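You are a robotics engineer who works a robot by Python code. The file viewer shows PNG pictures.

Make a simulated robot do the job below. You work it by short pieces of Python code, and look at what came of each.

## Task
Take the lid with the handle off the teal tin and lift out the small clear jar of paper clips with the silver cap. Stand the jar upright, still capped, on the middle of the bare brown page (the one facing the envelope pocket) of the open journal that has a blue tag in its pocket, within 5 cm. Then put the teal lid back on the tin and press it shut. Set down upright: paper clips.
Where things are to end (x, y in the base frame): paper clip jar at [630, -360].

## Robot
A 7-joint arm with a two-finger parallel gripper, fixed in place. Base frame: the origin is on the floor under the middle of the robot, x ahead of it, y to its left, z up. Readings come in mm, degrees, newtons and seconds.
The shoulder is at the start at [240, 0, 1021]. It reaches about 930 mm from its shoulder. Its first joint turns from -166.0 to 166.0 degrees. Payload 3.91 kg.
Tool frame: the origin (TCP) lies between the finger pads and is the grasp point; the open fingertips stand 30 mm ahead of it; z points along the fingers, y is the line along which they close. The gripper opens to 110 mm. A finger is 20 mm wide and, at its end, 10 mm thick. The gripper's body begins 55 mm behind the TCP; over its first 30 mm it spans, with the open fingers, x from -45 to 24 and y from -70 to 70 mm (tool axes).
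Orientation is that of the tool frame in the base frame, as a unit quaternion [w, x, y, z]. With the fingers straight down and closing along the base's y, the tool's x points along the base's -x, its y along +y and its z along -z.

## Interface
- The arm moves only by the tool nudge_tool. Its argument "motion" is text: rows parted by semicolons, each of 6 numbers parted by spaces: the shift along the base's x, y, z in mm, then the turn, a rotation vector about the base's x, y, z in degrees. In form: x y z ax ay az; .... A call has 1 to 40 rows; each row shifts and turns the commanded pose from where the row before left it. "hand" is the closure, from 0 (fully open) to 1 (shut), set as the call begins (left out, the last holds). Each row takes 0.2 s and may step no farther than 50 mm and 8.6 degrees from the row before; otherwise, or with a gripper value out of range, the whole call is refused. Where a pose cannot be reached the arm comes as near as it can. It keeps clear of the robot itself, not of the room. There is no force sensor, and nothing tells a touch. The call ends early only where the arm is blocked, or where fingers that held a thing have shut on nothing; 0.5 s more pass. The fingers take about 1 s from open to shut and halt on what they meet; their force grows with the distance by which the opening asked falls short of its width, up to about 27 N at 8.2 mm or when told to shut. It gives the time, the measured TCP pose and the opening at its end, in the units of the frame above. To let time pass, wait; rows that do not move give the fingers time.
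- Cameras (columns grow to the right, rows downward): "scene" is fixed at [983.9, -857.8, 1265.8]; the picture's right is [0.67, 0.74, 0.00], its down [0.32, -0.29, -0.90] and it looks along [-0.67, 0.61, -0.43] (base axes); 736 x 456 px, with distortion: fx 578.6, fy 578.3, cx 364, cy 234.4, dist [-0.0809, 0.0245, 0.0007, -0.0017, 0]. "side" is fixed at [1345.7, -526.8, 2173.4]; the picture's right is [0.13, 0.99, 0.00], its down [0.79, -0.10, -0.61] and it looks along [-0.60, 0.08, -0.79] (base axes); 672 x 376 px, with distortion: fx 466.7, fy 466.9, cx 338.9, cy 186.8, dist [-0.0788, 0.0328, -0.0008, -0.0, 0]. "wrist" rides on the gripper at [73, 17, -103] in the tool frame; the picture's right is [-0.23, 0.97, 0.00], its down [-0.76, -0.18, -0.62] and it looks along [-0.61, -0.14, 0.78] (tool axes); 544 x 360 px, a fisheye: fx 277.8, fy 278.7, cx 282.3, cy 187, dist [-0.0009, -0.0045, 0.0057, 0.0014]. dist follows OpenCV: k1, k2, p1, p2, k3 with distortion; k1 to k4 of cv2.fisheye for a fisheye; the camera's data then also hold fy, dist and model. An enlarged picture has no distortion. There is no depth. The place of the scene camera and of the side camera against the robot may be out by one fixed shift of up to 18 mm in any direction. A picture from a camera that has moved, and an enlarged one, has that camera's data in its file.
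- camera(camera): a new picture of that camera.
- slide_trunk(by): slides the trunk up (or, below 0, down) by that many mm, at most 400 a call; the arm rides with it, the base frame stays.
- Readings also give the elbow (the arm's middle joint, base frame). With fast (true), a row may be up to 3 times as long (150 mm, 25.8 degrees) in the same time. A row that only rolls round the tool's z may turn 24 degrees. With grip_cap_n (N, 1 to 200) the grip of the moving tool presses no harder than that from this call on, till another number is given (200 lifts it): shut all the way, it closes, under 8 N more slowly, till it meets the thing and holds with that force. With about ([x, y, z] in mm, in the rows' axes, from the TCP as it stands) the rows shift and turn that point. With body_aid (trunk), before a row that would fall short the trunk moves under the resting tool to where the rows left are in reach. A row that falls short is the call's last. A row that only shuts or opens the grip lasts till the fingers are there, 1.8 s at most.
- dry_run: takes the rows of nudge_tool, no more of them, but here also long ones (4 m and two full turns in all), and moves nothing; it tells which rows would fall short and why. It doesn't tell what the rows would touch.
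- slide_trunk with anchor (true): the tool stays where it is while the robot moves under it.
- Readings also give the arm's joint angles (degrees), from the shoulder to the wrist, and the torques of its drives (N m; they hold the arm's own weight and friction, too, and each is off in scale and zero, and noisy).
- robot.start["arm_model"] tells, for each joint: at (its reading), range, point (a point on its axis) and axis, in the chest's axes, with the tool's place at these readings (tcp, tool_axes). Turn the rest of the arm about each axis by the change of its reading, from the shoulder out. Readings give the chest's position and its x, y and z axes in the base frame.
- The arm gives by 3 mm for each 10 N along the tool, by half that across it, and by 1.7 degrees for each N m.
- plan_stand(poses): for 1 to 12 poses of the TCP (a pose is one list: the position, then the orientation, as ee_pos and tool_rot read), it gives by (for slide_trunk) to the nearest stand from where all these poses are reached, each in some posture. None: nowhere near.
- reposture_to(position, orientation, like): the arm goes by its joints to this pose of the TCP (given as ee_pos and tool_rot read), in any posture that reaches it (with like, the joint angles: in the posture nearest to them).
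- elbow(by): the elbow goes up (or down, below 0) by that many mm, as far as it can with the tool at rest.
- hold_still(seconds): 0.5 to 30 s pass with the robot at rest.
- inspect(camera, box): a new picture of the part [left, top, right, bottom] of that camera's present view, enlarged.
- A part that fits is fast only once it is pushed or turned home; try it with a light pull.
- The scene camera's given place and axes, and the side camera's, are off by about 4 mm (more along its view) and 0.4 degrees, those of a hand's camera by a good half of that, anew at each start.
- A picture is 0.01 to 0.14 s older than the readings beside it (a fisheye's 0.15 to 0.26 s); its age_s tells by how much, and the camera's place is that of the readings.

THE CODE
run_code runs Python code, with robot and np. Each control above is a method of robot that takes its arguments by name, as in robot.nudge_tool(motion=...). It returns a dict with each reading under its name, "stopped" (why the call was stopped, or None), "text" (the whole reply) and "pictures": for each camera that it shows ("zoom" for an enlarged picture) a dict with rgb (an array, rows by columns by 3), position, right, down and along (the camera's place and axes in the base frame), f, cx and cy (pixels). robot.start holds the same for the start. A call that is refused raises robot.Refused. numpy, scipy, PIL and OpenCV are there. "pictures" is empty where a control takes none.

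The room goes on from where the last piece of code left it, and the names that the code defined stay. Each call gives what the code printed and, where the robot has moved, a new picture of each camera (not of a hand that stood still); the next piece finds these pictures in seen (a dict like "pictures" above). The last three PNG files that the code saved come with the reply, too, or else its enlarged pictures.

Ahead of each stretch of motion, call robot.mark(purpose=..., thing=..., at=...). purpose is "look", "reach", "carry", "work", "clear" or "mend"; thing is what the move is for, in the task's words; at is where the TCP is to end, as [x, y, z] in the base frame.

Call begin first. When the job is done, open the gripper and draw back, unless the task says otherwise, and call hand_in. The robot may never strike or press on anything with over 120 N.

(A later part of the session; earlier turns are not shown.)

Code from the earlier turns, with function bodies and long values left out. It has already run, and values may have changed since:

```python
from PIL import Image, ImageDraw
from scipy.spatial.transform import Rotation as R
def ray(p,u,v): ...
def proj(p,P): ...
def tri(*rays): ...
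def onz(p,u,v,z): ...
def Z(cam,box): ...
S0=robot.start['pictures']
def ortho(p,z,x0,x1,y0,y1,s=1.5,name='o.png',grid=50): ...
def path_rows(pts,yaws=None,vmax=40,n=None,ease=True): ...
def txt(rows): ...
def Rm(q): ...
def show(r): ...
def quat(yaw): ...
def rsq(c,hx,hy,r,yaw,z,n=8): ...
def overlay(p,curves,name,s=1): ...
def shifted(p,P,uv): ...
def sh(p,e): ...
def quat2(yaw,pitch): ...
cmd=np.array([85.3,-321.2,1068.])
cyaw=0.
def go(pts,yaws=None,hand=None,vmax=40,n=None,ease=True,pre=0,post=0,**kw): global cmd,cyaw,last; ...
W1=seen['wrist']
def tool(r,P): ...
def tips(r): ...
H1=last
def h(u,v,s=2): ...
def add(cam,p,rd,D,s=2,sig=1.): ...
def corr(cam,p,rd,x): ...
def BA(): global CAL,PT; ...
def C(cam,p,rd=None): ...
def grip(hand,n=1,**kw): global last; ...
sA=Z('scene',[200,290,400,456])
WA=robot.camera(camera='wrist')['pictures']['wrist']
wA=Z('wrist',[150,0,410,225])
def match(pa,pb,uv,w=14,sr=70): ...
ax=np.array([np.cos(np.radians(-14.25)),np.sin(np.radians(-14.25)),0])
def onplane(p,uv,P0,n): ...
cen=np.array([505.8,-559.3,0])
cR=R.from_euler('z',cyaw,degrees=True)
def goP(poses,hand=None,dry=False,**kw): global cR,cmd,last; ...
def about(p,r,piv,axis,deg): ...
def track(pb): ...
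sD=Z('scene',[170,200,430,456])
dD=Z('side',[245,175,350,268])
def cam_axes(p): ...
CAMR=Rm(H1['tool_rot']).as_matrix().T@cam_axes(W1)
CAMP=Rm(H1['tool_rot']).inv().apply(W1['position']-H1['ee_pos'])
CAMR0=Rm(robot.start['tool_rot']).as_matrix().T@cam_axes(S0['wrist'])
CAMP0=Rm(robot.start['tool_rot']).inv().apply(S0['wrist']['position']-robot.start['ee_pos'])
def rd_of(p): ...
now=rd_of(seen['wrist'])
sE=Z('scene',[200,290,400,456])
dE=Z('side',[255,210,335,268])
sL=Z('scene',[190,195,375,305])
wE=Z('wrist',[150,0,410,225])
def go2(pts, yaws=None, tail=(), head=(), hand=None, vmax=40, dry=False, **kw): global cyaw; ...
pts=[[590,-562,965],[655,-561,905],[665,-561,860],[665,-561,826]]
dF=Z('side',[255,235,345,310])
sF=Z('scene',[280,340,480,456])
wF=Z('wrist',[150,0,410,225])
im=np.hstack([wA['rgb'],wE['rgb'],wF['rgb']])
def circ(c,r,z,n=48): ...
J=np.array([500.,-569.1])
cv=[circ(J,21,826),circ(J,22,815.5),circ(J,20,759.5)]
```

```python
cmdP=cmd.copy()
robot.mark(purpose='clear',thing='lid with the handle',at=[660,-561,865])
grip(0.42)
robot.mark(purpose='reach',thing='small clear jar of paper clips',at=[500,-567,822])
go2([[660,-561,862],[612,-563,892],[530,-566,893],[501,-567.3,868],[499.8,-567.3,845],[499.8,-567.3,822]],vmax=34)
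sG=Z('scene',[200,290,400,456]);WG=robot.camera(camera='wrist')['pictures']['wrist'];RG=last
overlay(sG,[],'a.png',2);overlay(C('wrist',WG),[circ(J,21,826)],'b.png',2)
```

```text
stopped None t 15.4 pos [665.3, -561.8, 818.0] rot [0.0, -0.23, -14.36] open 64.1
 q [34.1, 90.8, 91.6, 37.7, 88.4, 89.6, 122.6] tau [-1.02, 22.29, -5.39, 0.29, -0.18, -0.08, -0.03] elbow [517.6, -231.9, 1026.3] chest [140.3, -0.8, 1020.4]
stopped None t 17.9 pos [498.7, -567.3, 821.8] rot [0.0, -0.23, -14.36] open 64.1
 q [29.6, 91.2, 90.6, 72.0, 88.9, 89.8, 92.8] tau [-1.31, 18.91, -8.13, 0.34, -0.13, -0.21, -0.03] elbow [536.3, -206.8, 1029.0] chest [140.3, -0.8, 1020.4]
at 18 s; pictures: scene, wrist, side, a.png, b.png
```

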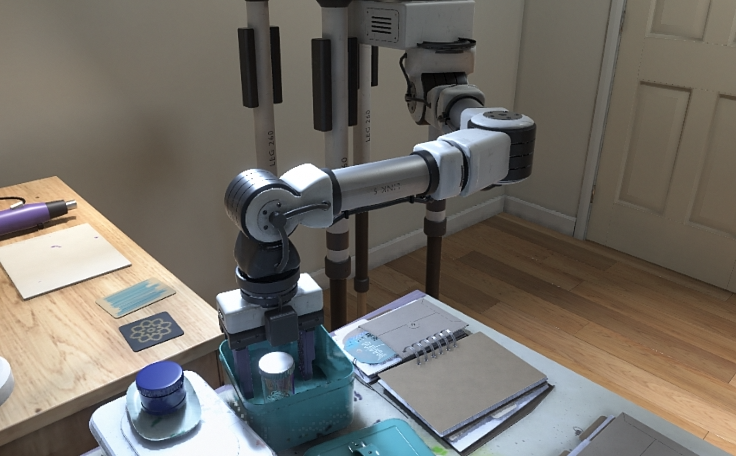

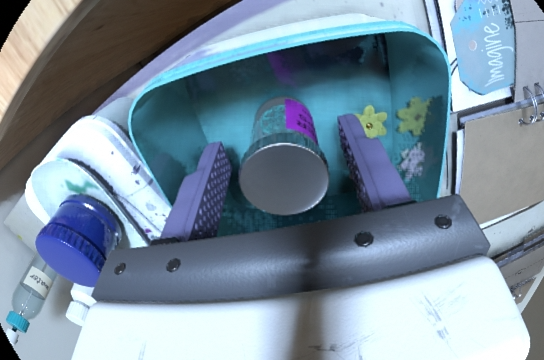

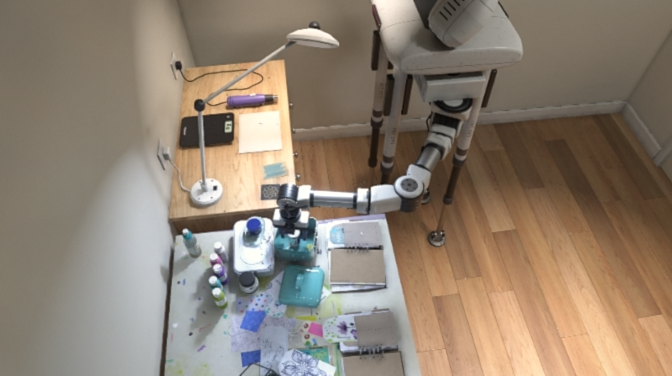

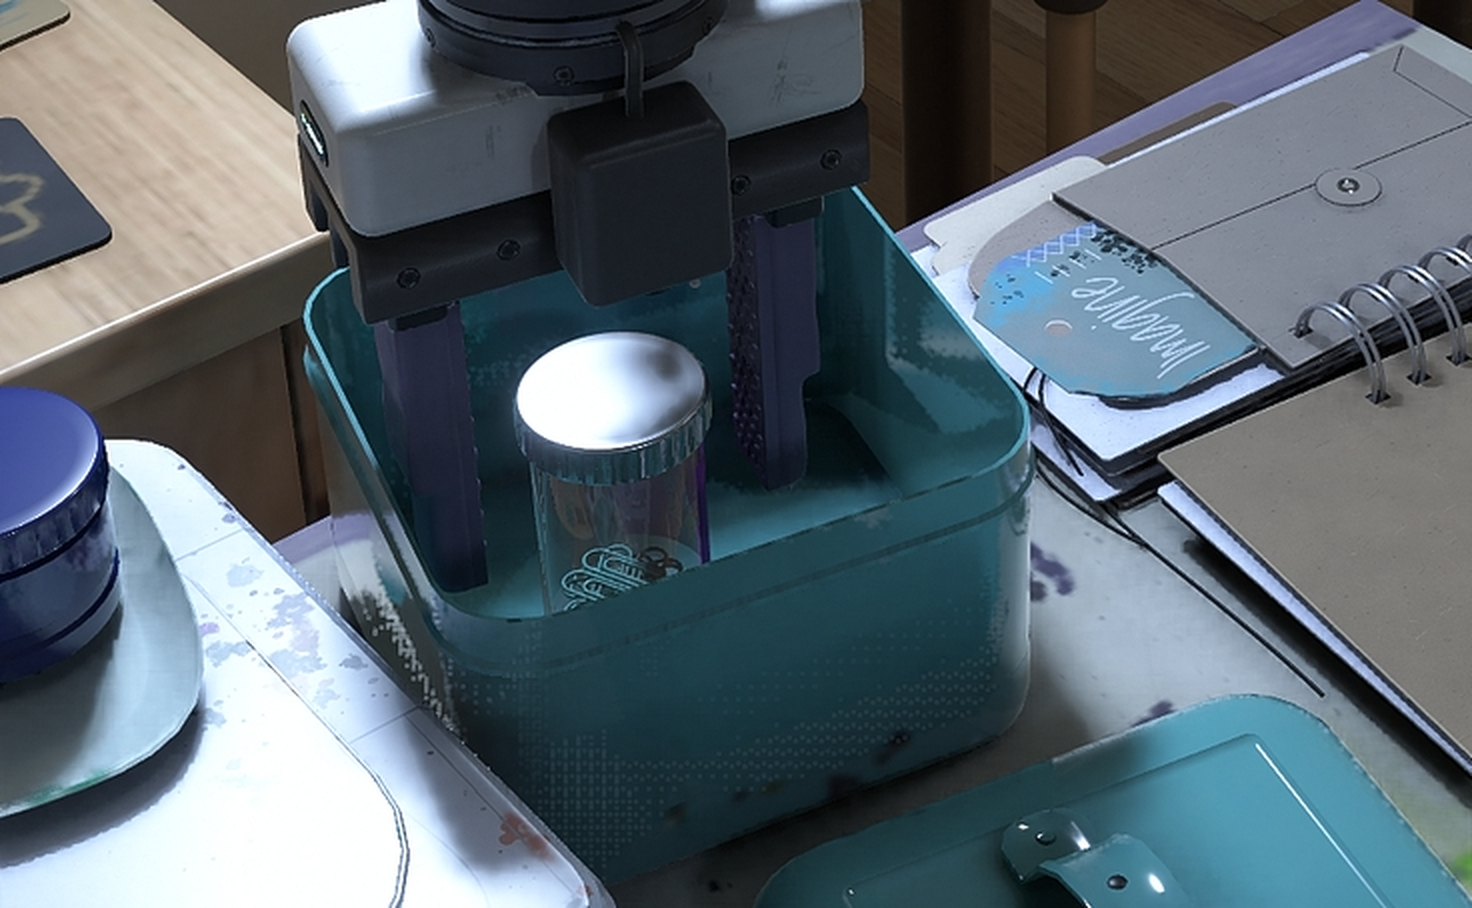

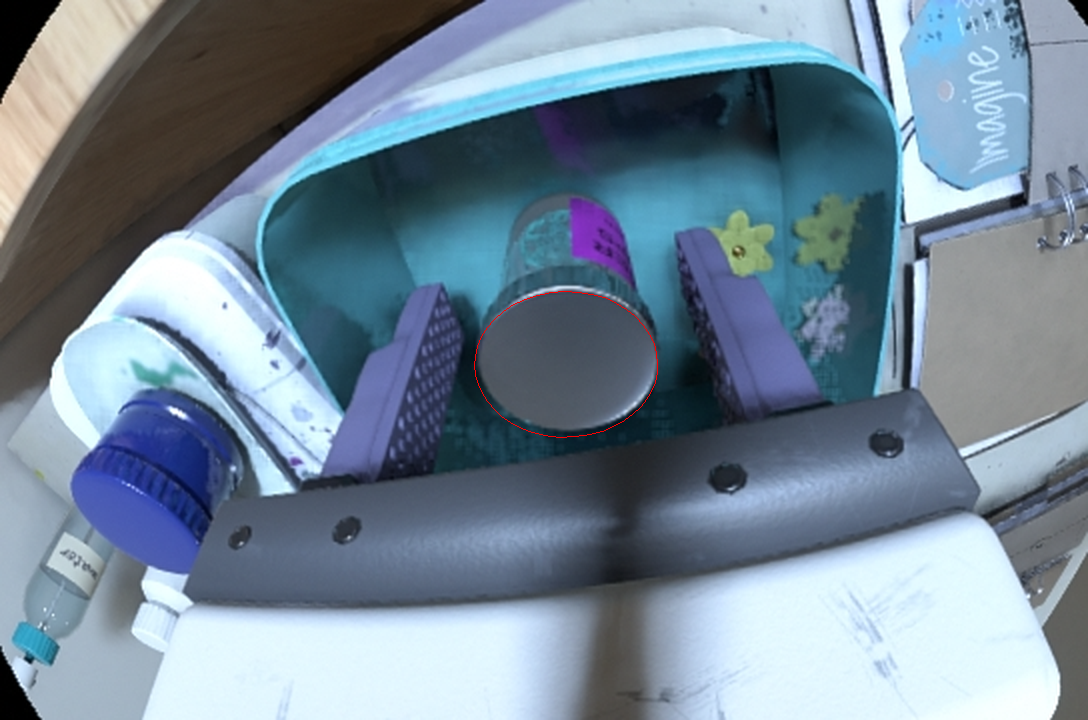

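```python
r=grip(1.0,grip_cap_n=16)
assert 36<r['opening']<46
robot.mark(purpose='carry',thing='small clear jar of paper clips',at=[627,-363,833])
go2([[499.8,-567.3,865],[504,-560,912],[545,-495,926],[603,-402,905],[626,-365,865],[627,-363,839]],vmax=34)
sH=Z('scene',[400,310,530,410]);dH=Z('side',[325,230,395,290])
J2=cmd[:2]+[0.2,-1.8]
cv=[circ(J2,21,843),circ(J2,19,776),circ(J2,19,770.8)]
overlay(C('scene',sH),cv,'a.png',2);overlay(C('side',dH),cv,'b.png',2)
```

```text
stopped None t 19.4 pos [498.7, -567.3, 821.7] rot [0.0, -0.23, -14.36] open 42.0
 q [29.6, 91.2, 90.6, 72.0, 88.9, 89.8, 92.8] tau [-0.94, 19.06, -8.55, 0.28, -0.11, -0.1, -0.01] elbow [536.3, -206.8, 1029.0] chest [140.3, -0.8, 1020.4]
stopped None t 22.4 pos [626.3, -362.9, 840.4] rot [0.0, -0.23, -14.36] open 42.0
 q [-5.1, 90.4, 87.7, 96.8, 89.5, 92.3, 102.7] tau [-0.76, 16.26, -9.13, 0.33, -0.18, -0.17, 0.01] elbow [601.7, -1.2, 1030.9] chest [140.3, -0.0, 1025.0]
at 22 s; pictures: scene, wrist, side, a.png, b.png
```

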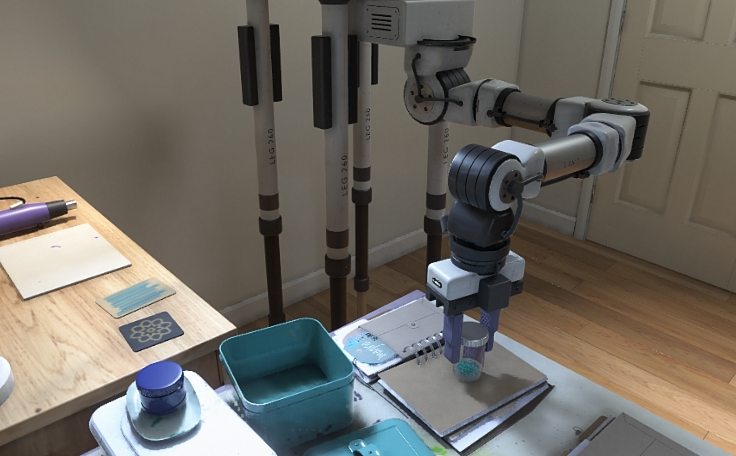

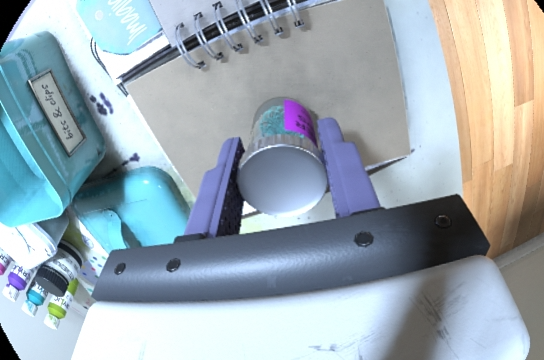

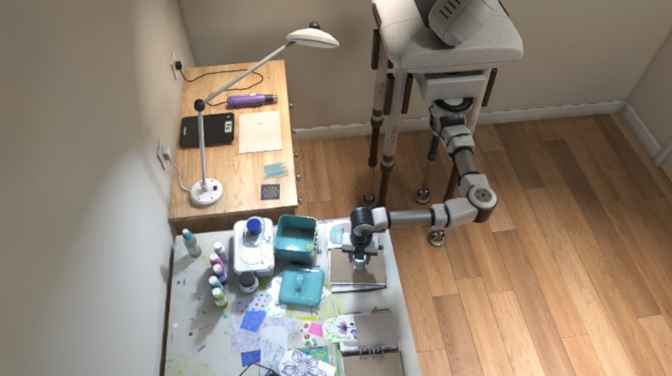

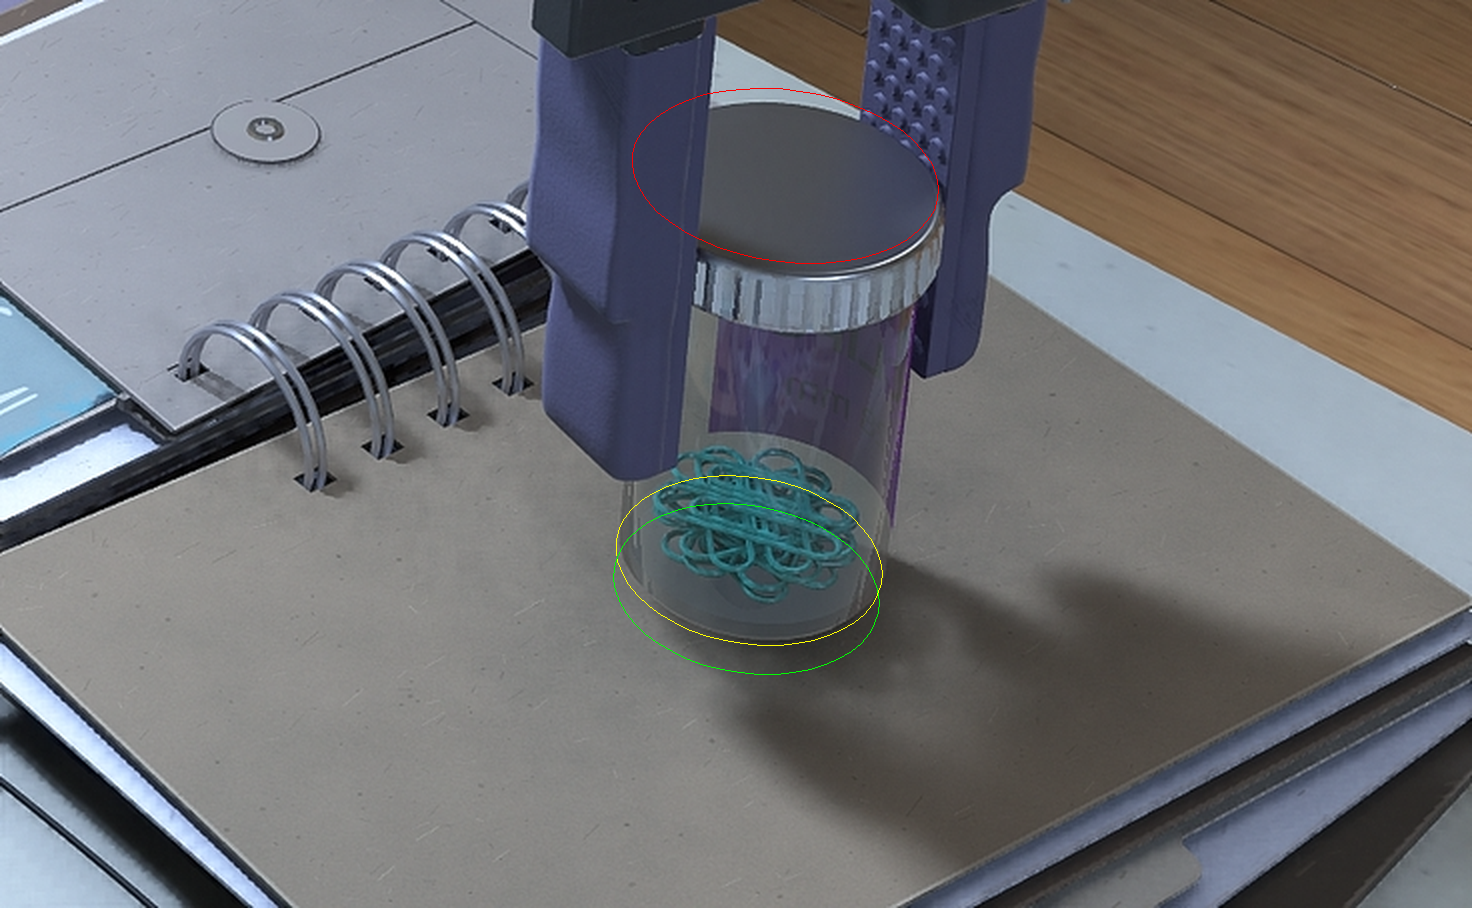

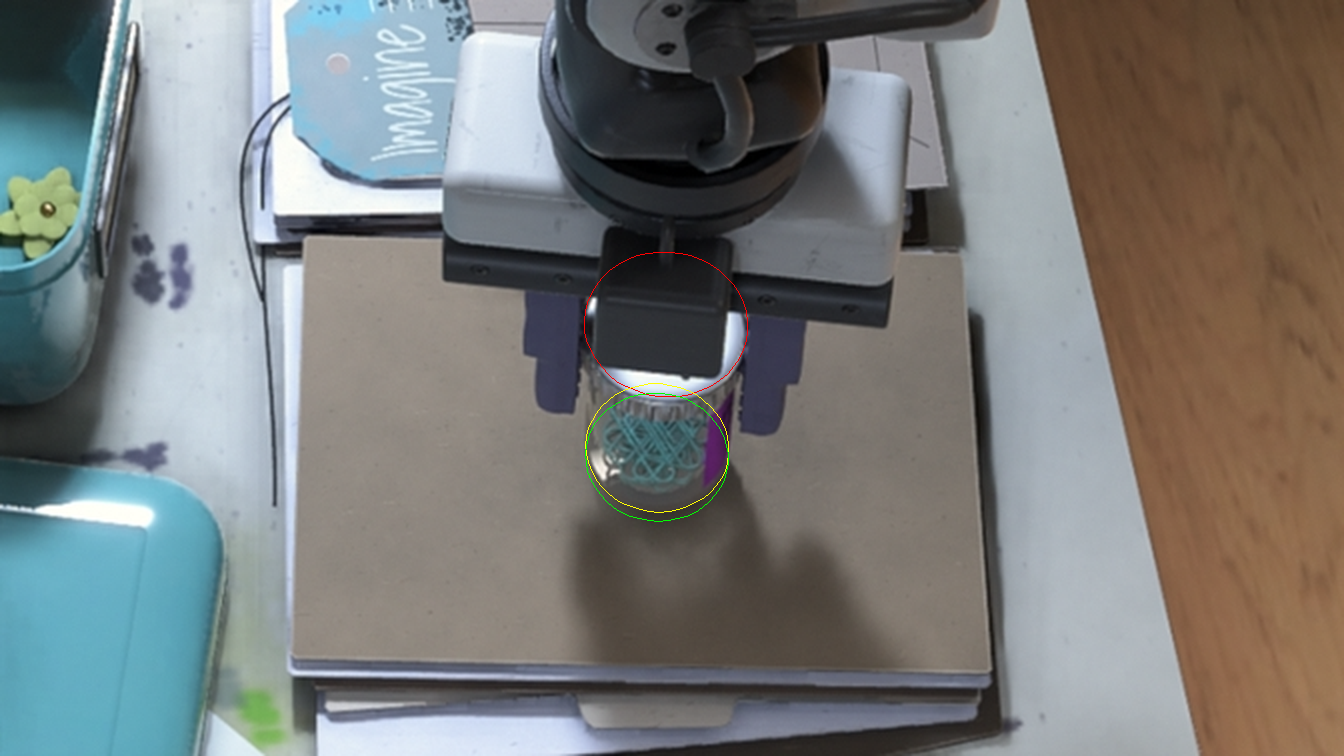

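```python
goP([(np.array([627,-363,z]),cR) for z in (835.5,833,831.8)])
sI=Z('scene',[400,310,530,410])
overlay(C('scene',sI),[circ(J2,19,770.8)],'a.png',2)
sT=Z('scene',[205,310,370,412]);dT=Z('side',[262,210,330,268]);sP=Z('scene',[290,405,440,456]);dP=Z('side',[268,260,335,312])
overlay(sP,[],'b.png',2);overlay(dP,[],'c.png',2)
```

```text
stopped None t 23.3 pos [625.9, -364.0, 833.2] rot [0.0, -0.23, -14.36] open 42.0
 q [-5.0, 90.0, 88.3, 96.8, 90.0, 91.7, 102.6] tau [-0.36, 15.93, -9.02, 0.51, -0.1, -0.16, -0.06] elbow [602.4, -3.5, 1026.0] chest [140.3, -0.0, 1025.0]
at 23 s; pictures: scene, wrist, side, a.png, b.png, c.png
```

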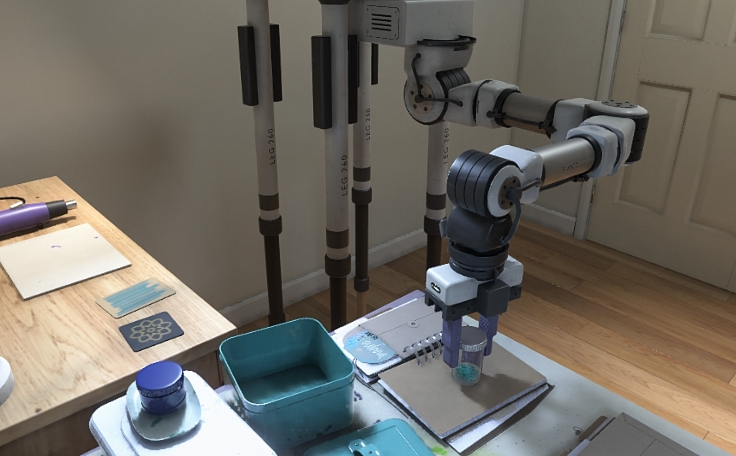

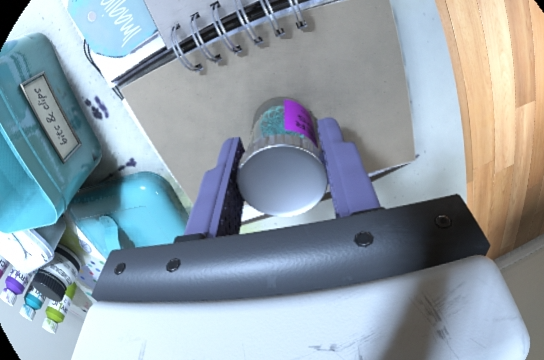

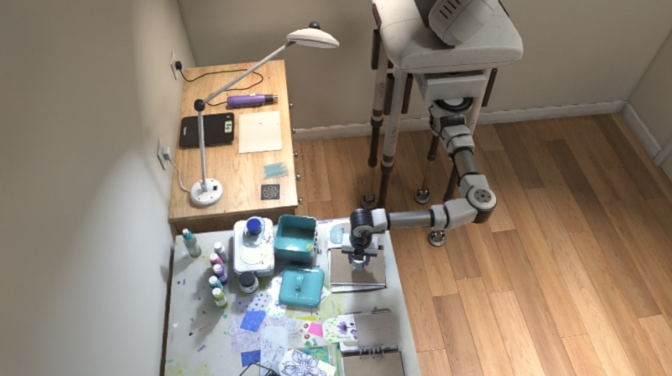

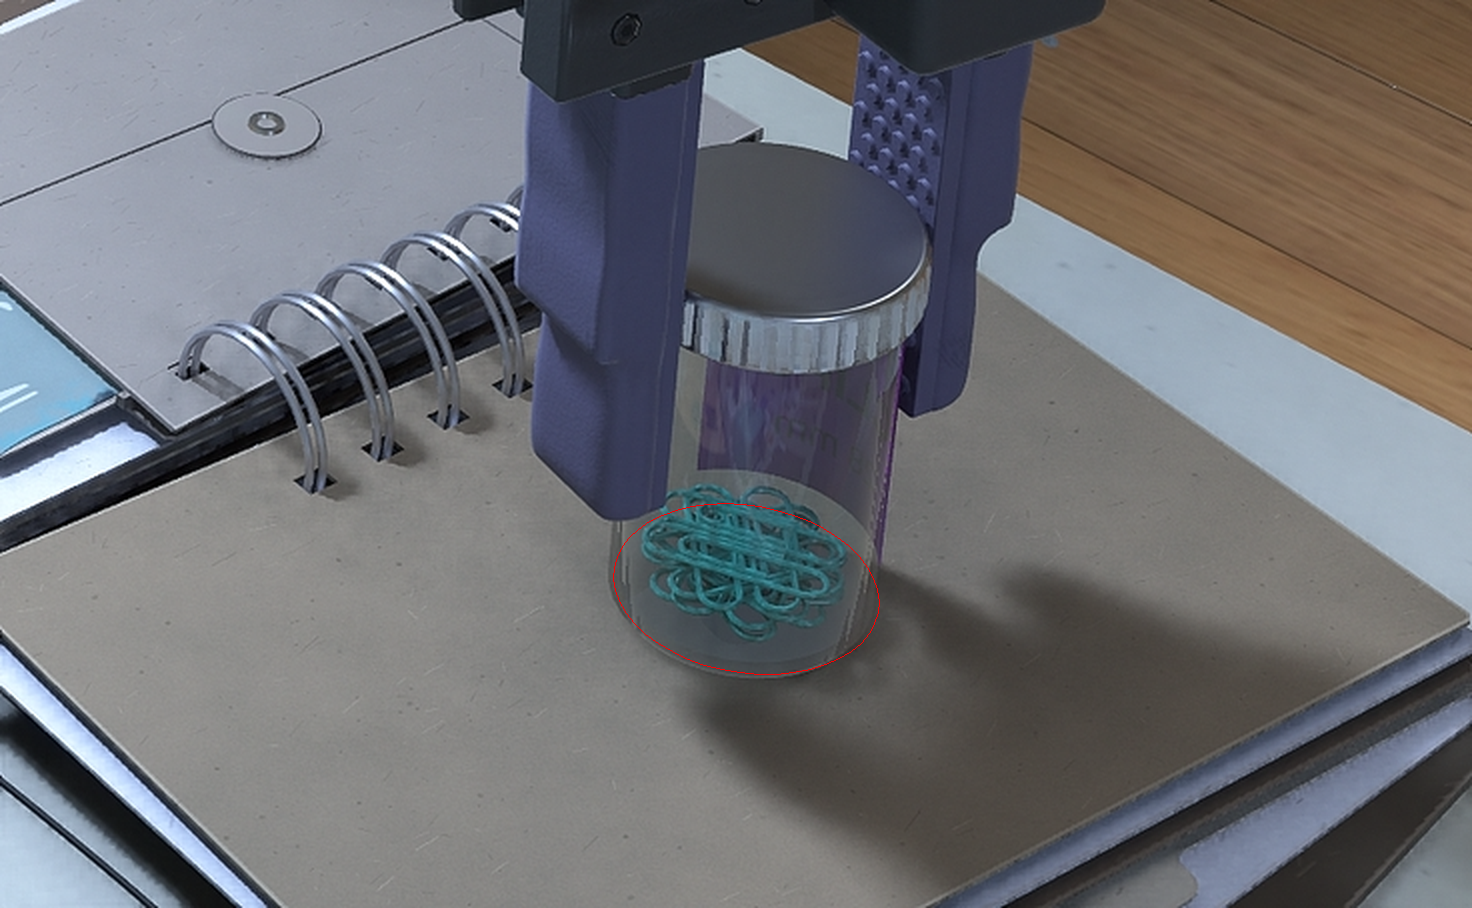

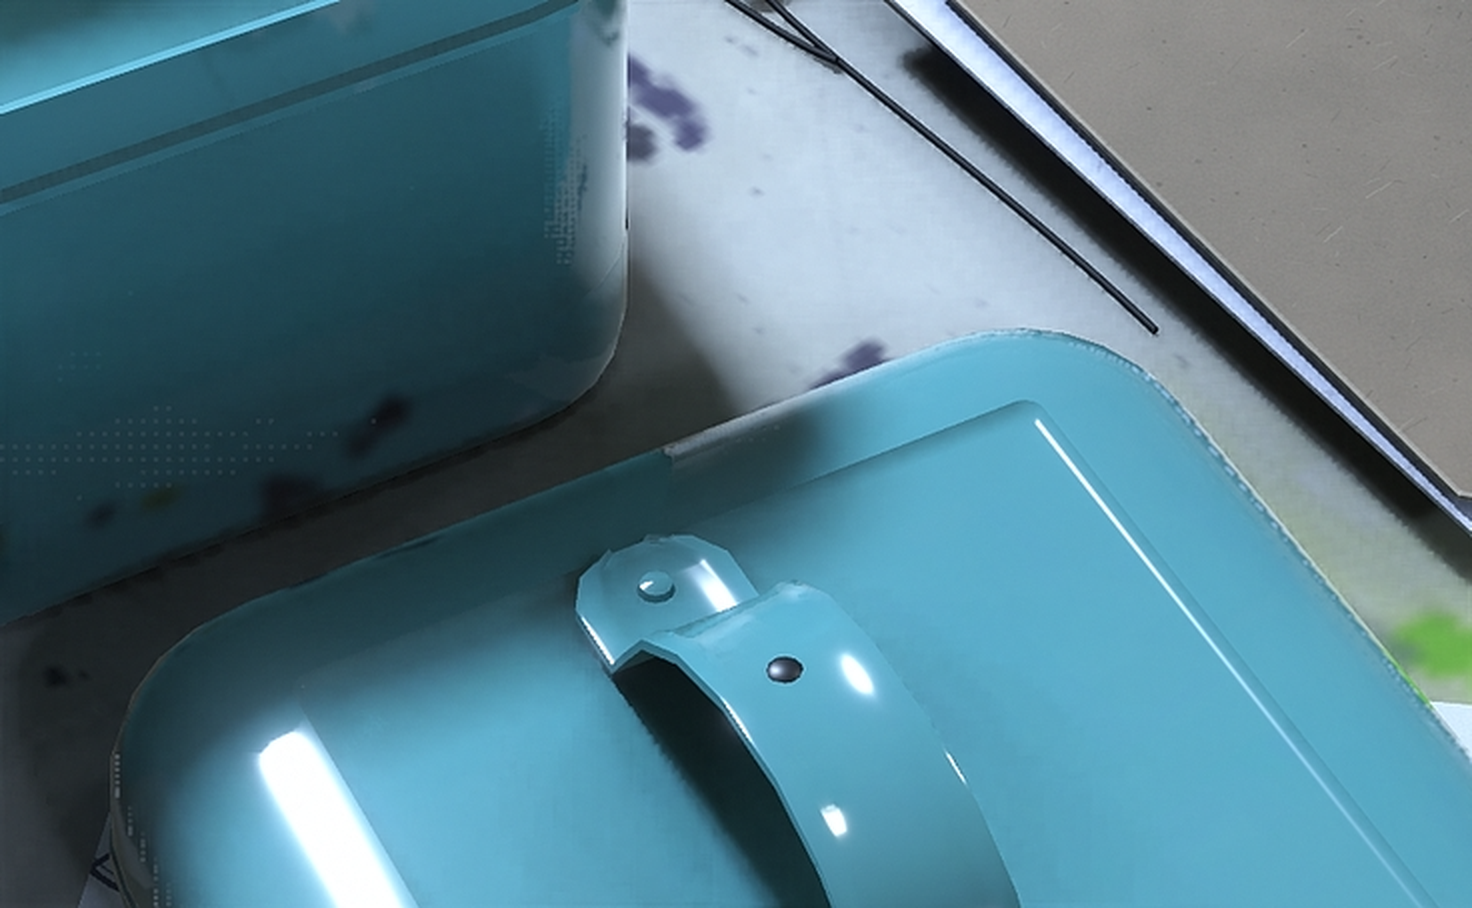

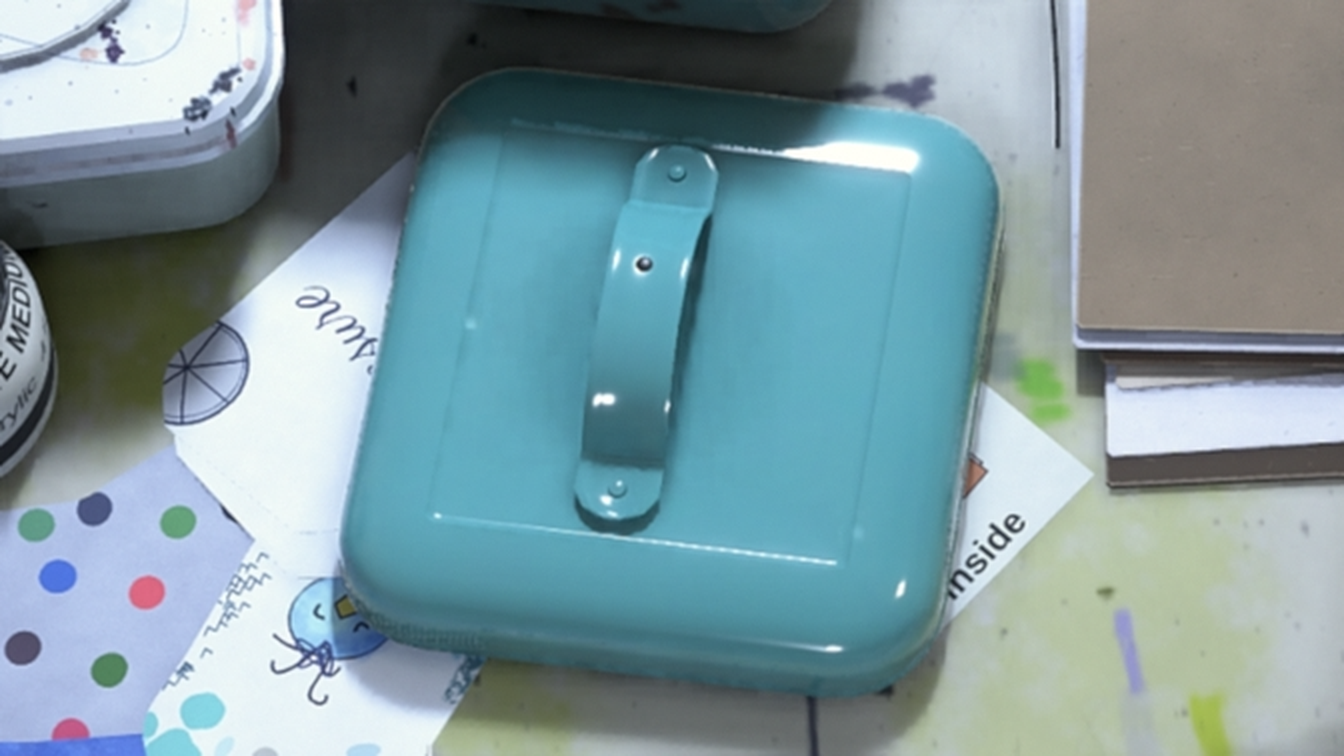

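```python
rf2=tri(ray(C('scene',sP),*h(656,584)),ray(C('side',dP),*h(677,172)));dt2=tri(ray(C('scene',sP),*h(785,669)),ray(C('side',dP),*h(644,263)))
print(rf2,dt2)
rn2=onz(C('side',dP),*h(617,488),rf2[0][2]);rf2b=onz(C('side',dP),*h(677,172),rf2[0][2]);print(rn2,rf2b,(rn2+rf2b)/2,np.degrees(np.arctan2(*(rn2-rf2b)[[1,0]])),np.linalg.norm(rn2-rf2b))
print(PT['rf'],PT['dot'],PT['rn'],np.linalg.norm(PT['rn']-PT['rf']))
cT=[505.3,-560.0]
cv=[rsq(cT,65.5,65.5,21,-14.25,832)]
overlay(C('scene',sT),cv,'a.png',2);overlay(C('side',dT),cv,'b.png',2);overlay(C('wrist',WG,RG),cv,'c.png',2)
```

```text
(array([ 627.7, -555. ,  781.7]), [0.1, 0.1]) (array([ 658.2, -563.9,  799. ]), [0.2, 0.2])
[ 703.  -574.9  781.7] [ 627.6 -555.1  781.7] [ 665.3 -565.   781.7] -14.741652925211925 77.94964345112001
[ 465.6 -553.8  846.9] [ 496.1 -562.3  863.8] [ 540.8 -572.8  846.3] 77.62368747848807
at 23 s; pictures: a.png, b.png, c.png
```

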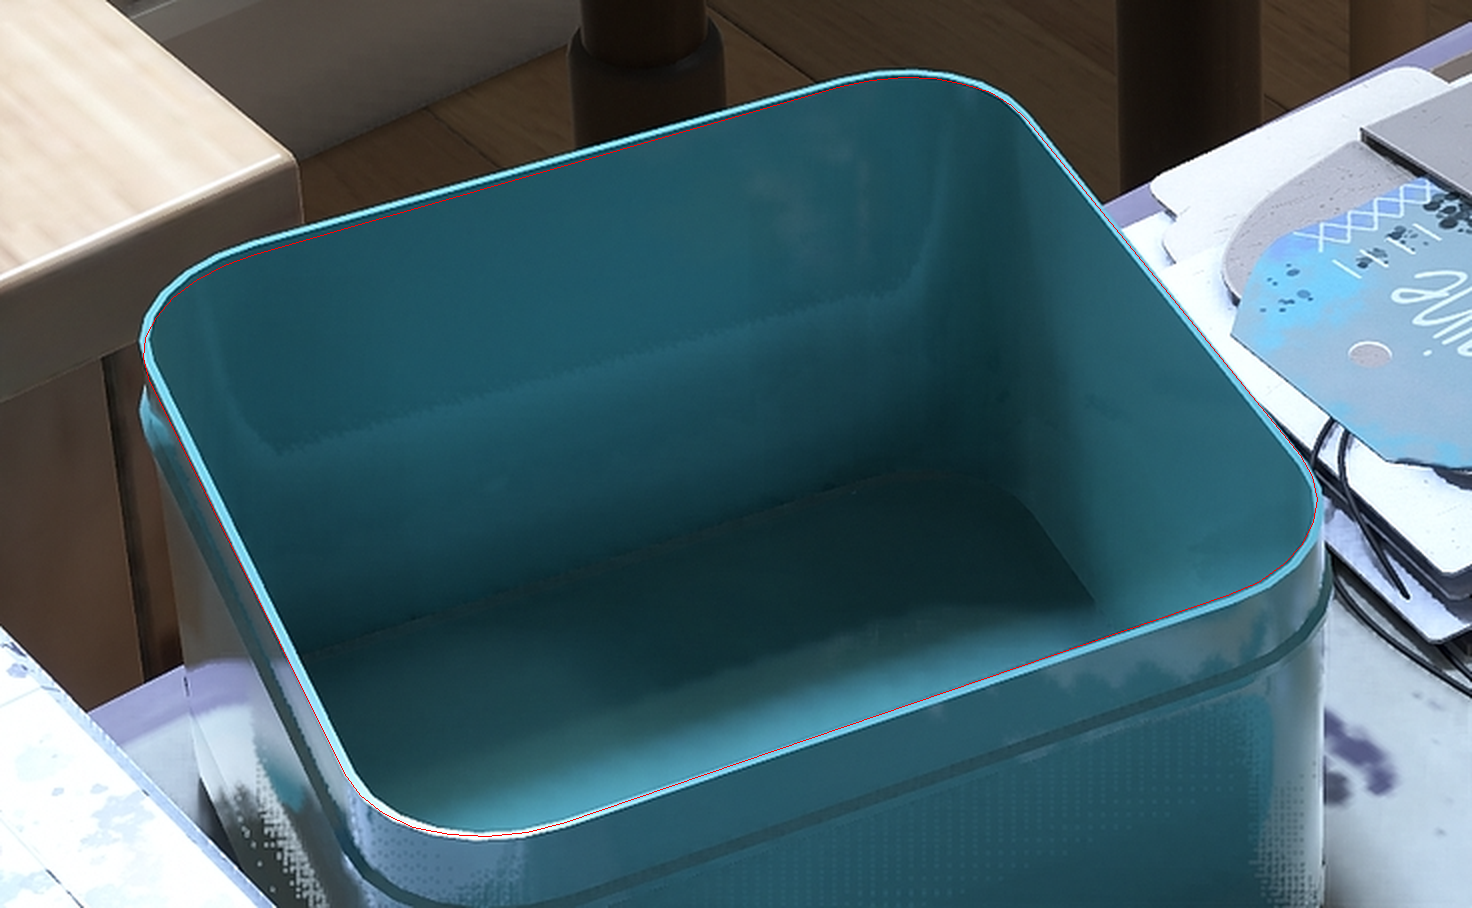

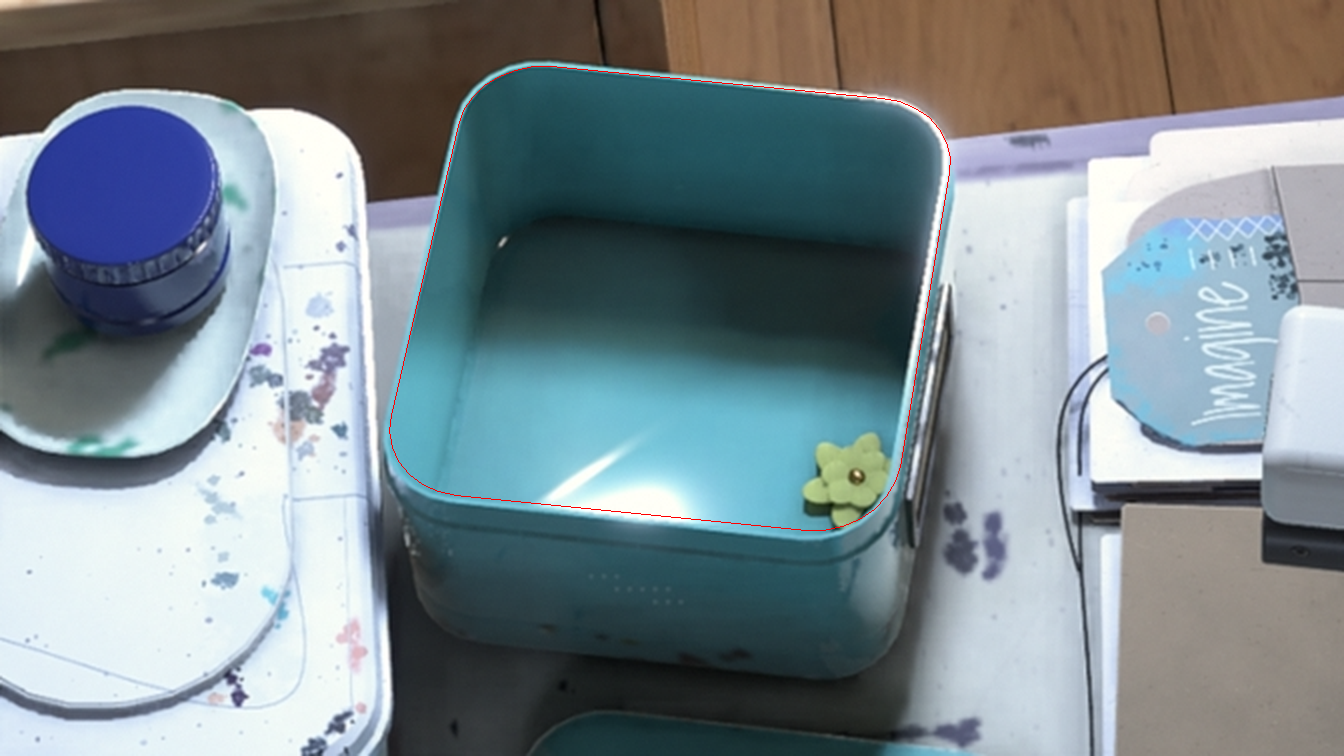

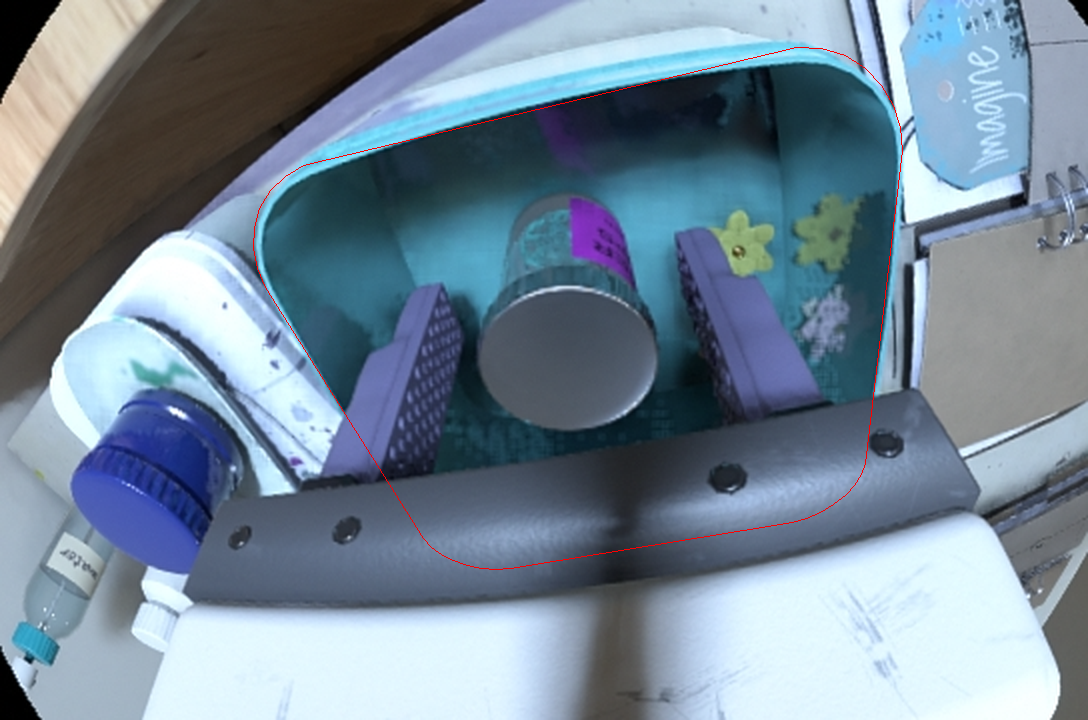

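```python
robot.mark(purpose='clear',thing='small clear jar of paper clips',at=[627,-364,880])
grip(0.45,grip_cap_n=200)
robot.mark(purpose='reach',thing='teal lid',at=[665,-563,813.5])
go2([[627,-363,865],[629,-374,893],[643,-450,895],[662,-545,868],[665,-563,838],[665,-563.2,813.5]],[-14.4,-14.4,-14.5,-14.6,-14.6,-14.6],vmax=34)
sK=Z('scene',[290,405,440,456]);wK=Z('wrist',[150,0,410,225]);sJ=Z('scene',[400,310,530,410])
overlay(sK,[],'a.png',1);Image.fromarray(np.hstack([wA['rgb'],wK['rgb']])).save('b.png');overlay(sJ,[],'c.png',1)
```

```text
stopped None t 24.1 pos [625.8, -364.0, 833.1] rot [0.0, -0.23, -14.36] open 60.8
 q [-5.0, 90.0, 88.3, 96.8, 90.0, 91.7, 102.6] tau [-1.03, 15.8, -9.05, 0.65, -0.14, -0.12, -0.03] elbow [602.4, -3.5, 1026.0] chest [140.3, -0.0, 1024.9]
stopped None t 26.8 pos [664.5, -563.1, 814.5] rot [0.0, -0.11, -14.36] open 60.8
 q [34.6, 89.6, 90.4, 37.0, 90.0, 89.4, 122.8] tau [-1.09, 21.92, -5.2, 0.59, -0.07, -0.22, -0.03] elbow [511.1, -233.3, 1025.1] chest [140.3, -0.0, 1025.0]
at 27 s; pictures: scene, wrist, side, a.png, b.png, c.png
```

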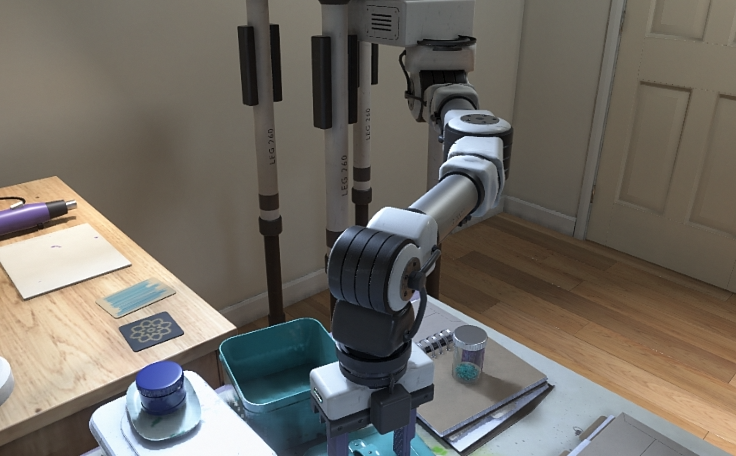

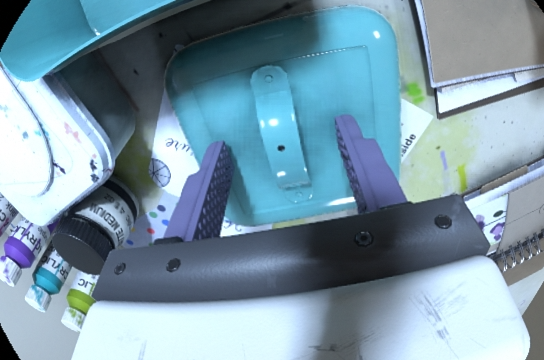

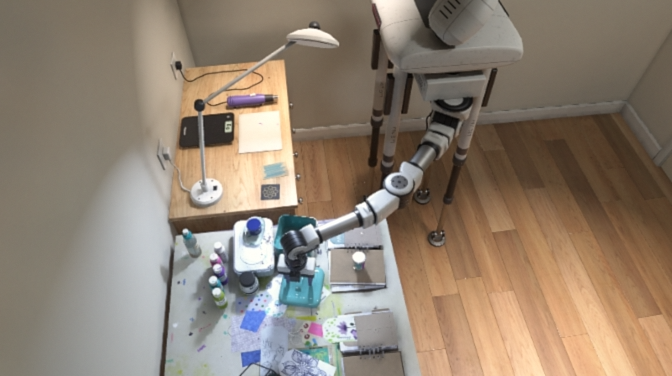

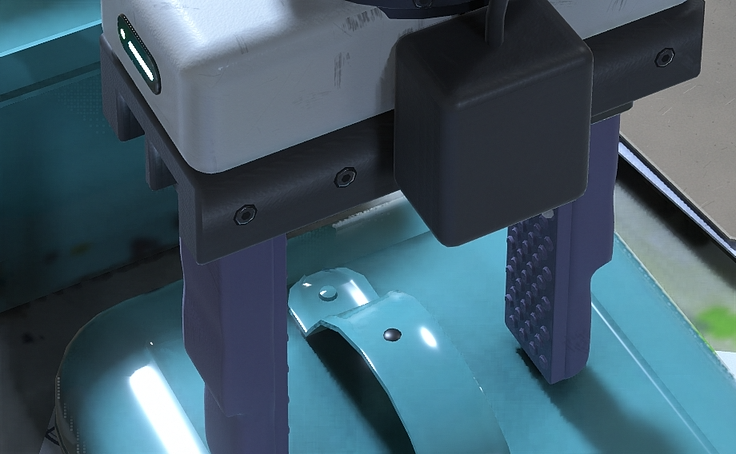

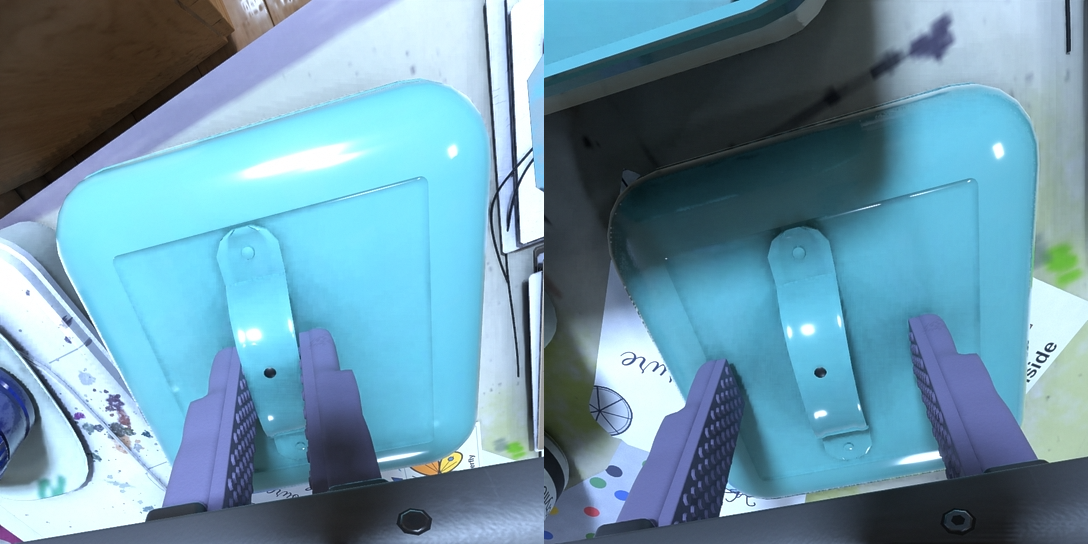

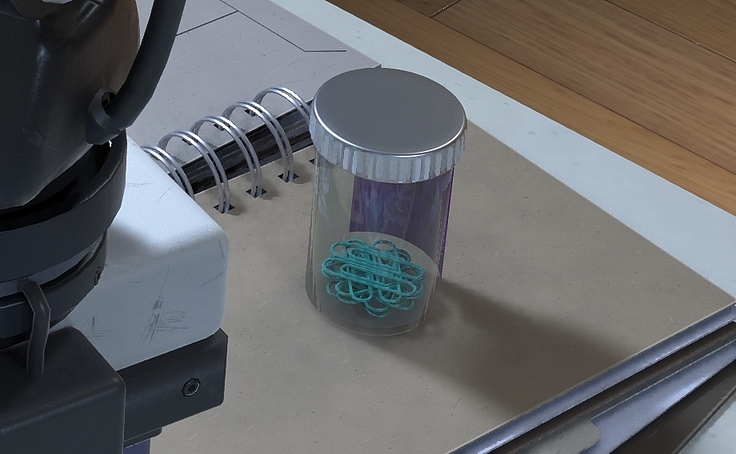

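```python
r=grip(1.0)
assert 15<r['opening']<20
robot.mark(purpose='carry',thing='teal lid',at=[502.5,-563.5,894])
pts=[[665,-562,850],[657,-561,893],[630,-561,911],[550,-563,913],[510,-563.5,905],[502.5,-563.5,894]]
go2(pts,[-14.6,-14.6,-14.5,-14.4,-14.3,-14.3],vmax=32)
sM=Z('scene',[205,300,370,402]);dM=Z('side',[262,205,330,263]);wM=Z('wrist',[150,0,410,225]);RM=last
overlay(sM,[],'a.png',2);overlay(dM,[],'b.png',2);Image.fromarray(np.hstack([wA['rgb'],wM['rgb']])).save('c.png')
```

```text
stopped None t 27.9 pos [662.9, -563.4, 813.3] rot [0.0, -0.23, -14.36] open 17.7
 q [34.6, 89.6, 90.4, 37.1, 90.1, 89.3, 122.7] tau [-0.89, 22.49, -5.59, 0.72, -0.16, -0.16, -0.01] elbow [511.1, -233.3, 1025.1] chest [140.3, -0.0, 1025.0]
stopped None t 30.4 pos [501.6, -565.2, 896.8] rot [0.0, -0.23, -14.36] open 17.7
 q [29.4, 95.5, 85.7, 71.0, 86.4, 95.9, 93.6] tau [-1.07, 18.84, -8.79, 0.44, -0.18, -0.21, 0.0] elbow [535.7, -206.6, 1062.5] chest [140.3, -0.0, 1024.7]
at 30 s; pictures: scene, wrist, side, a.png, b.png, c.png
```

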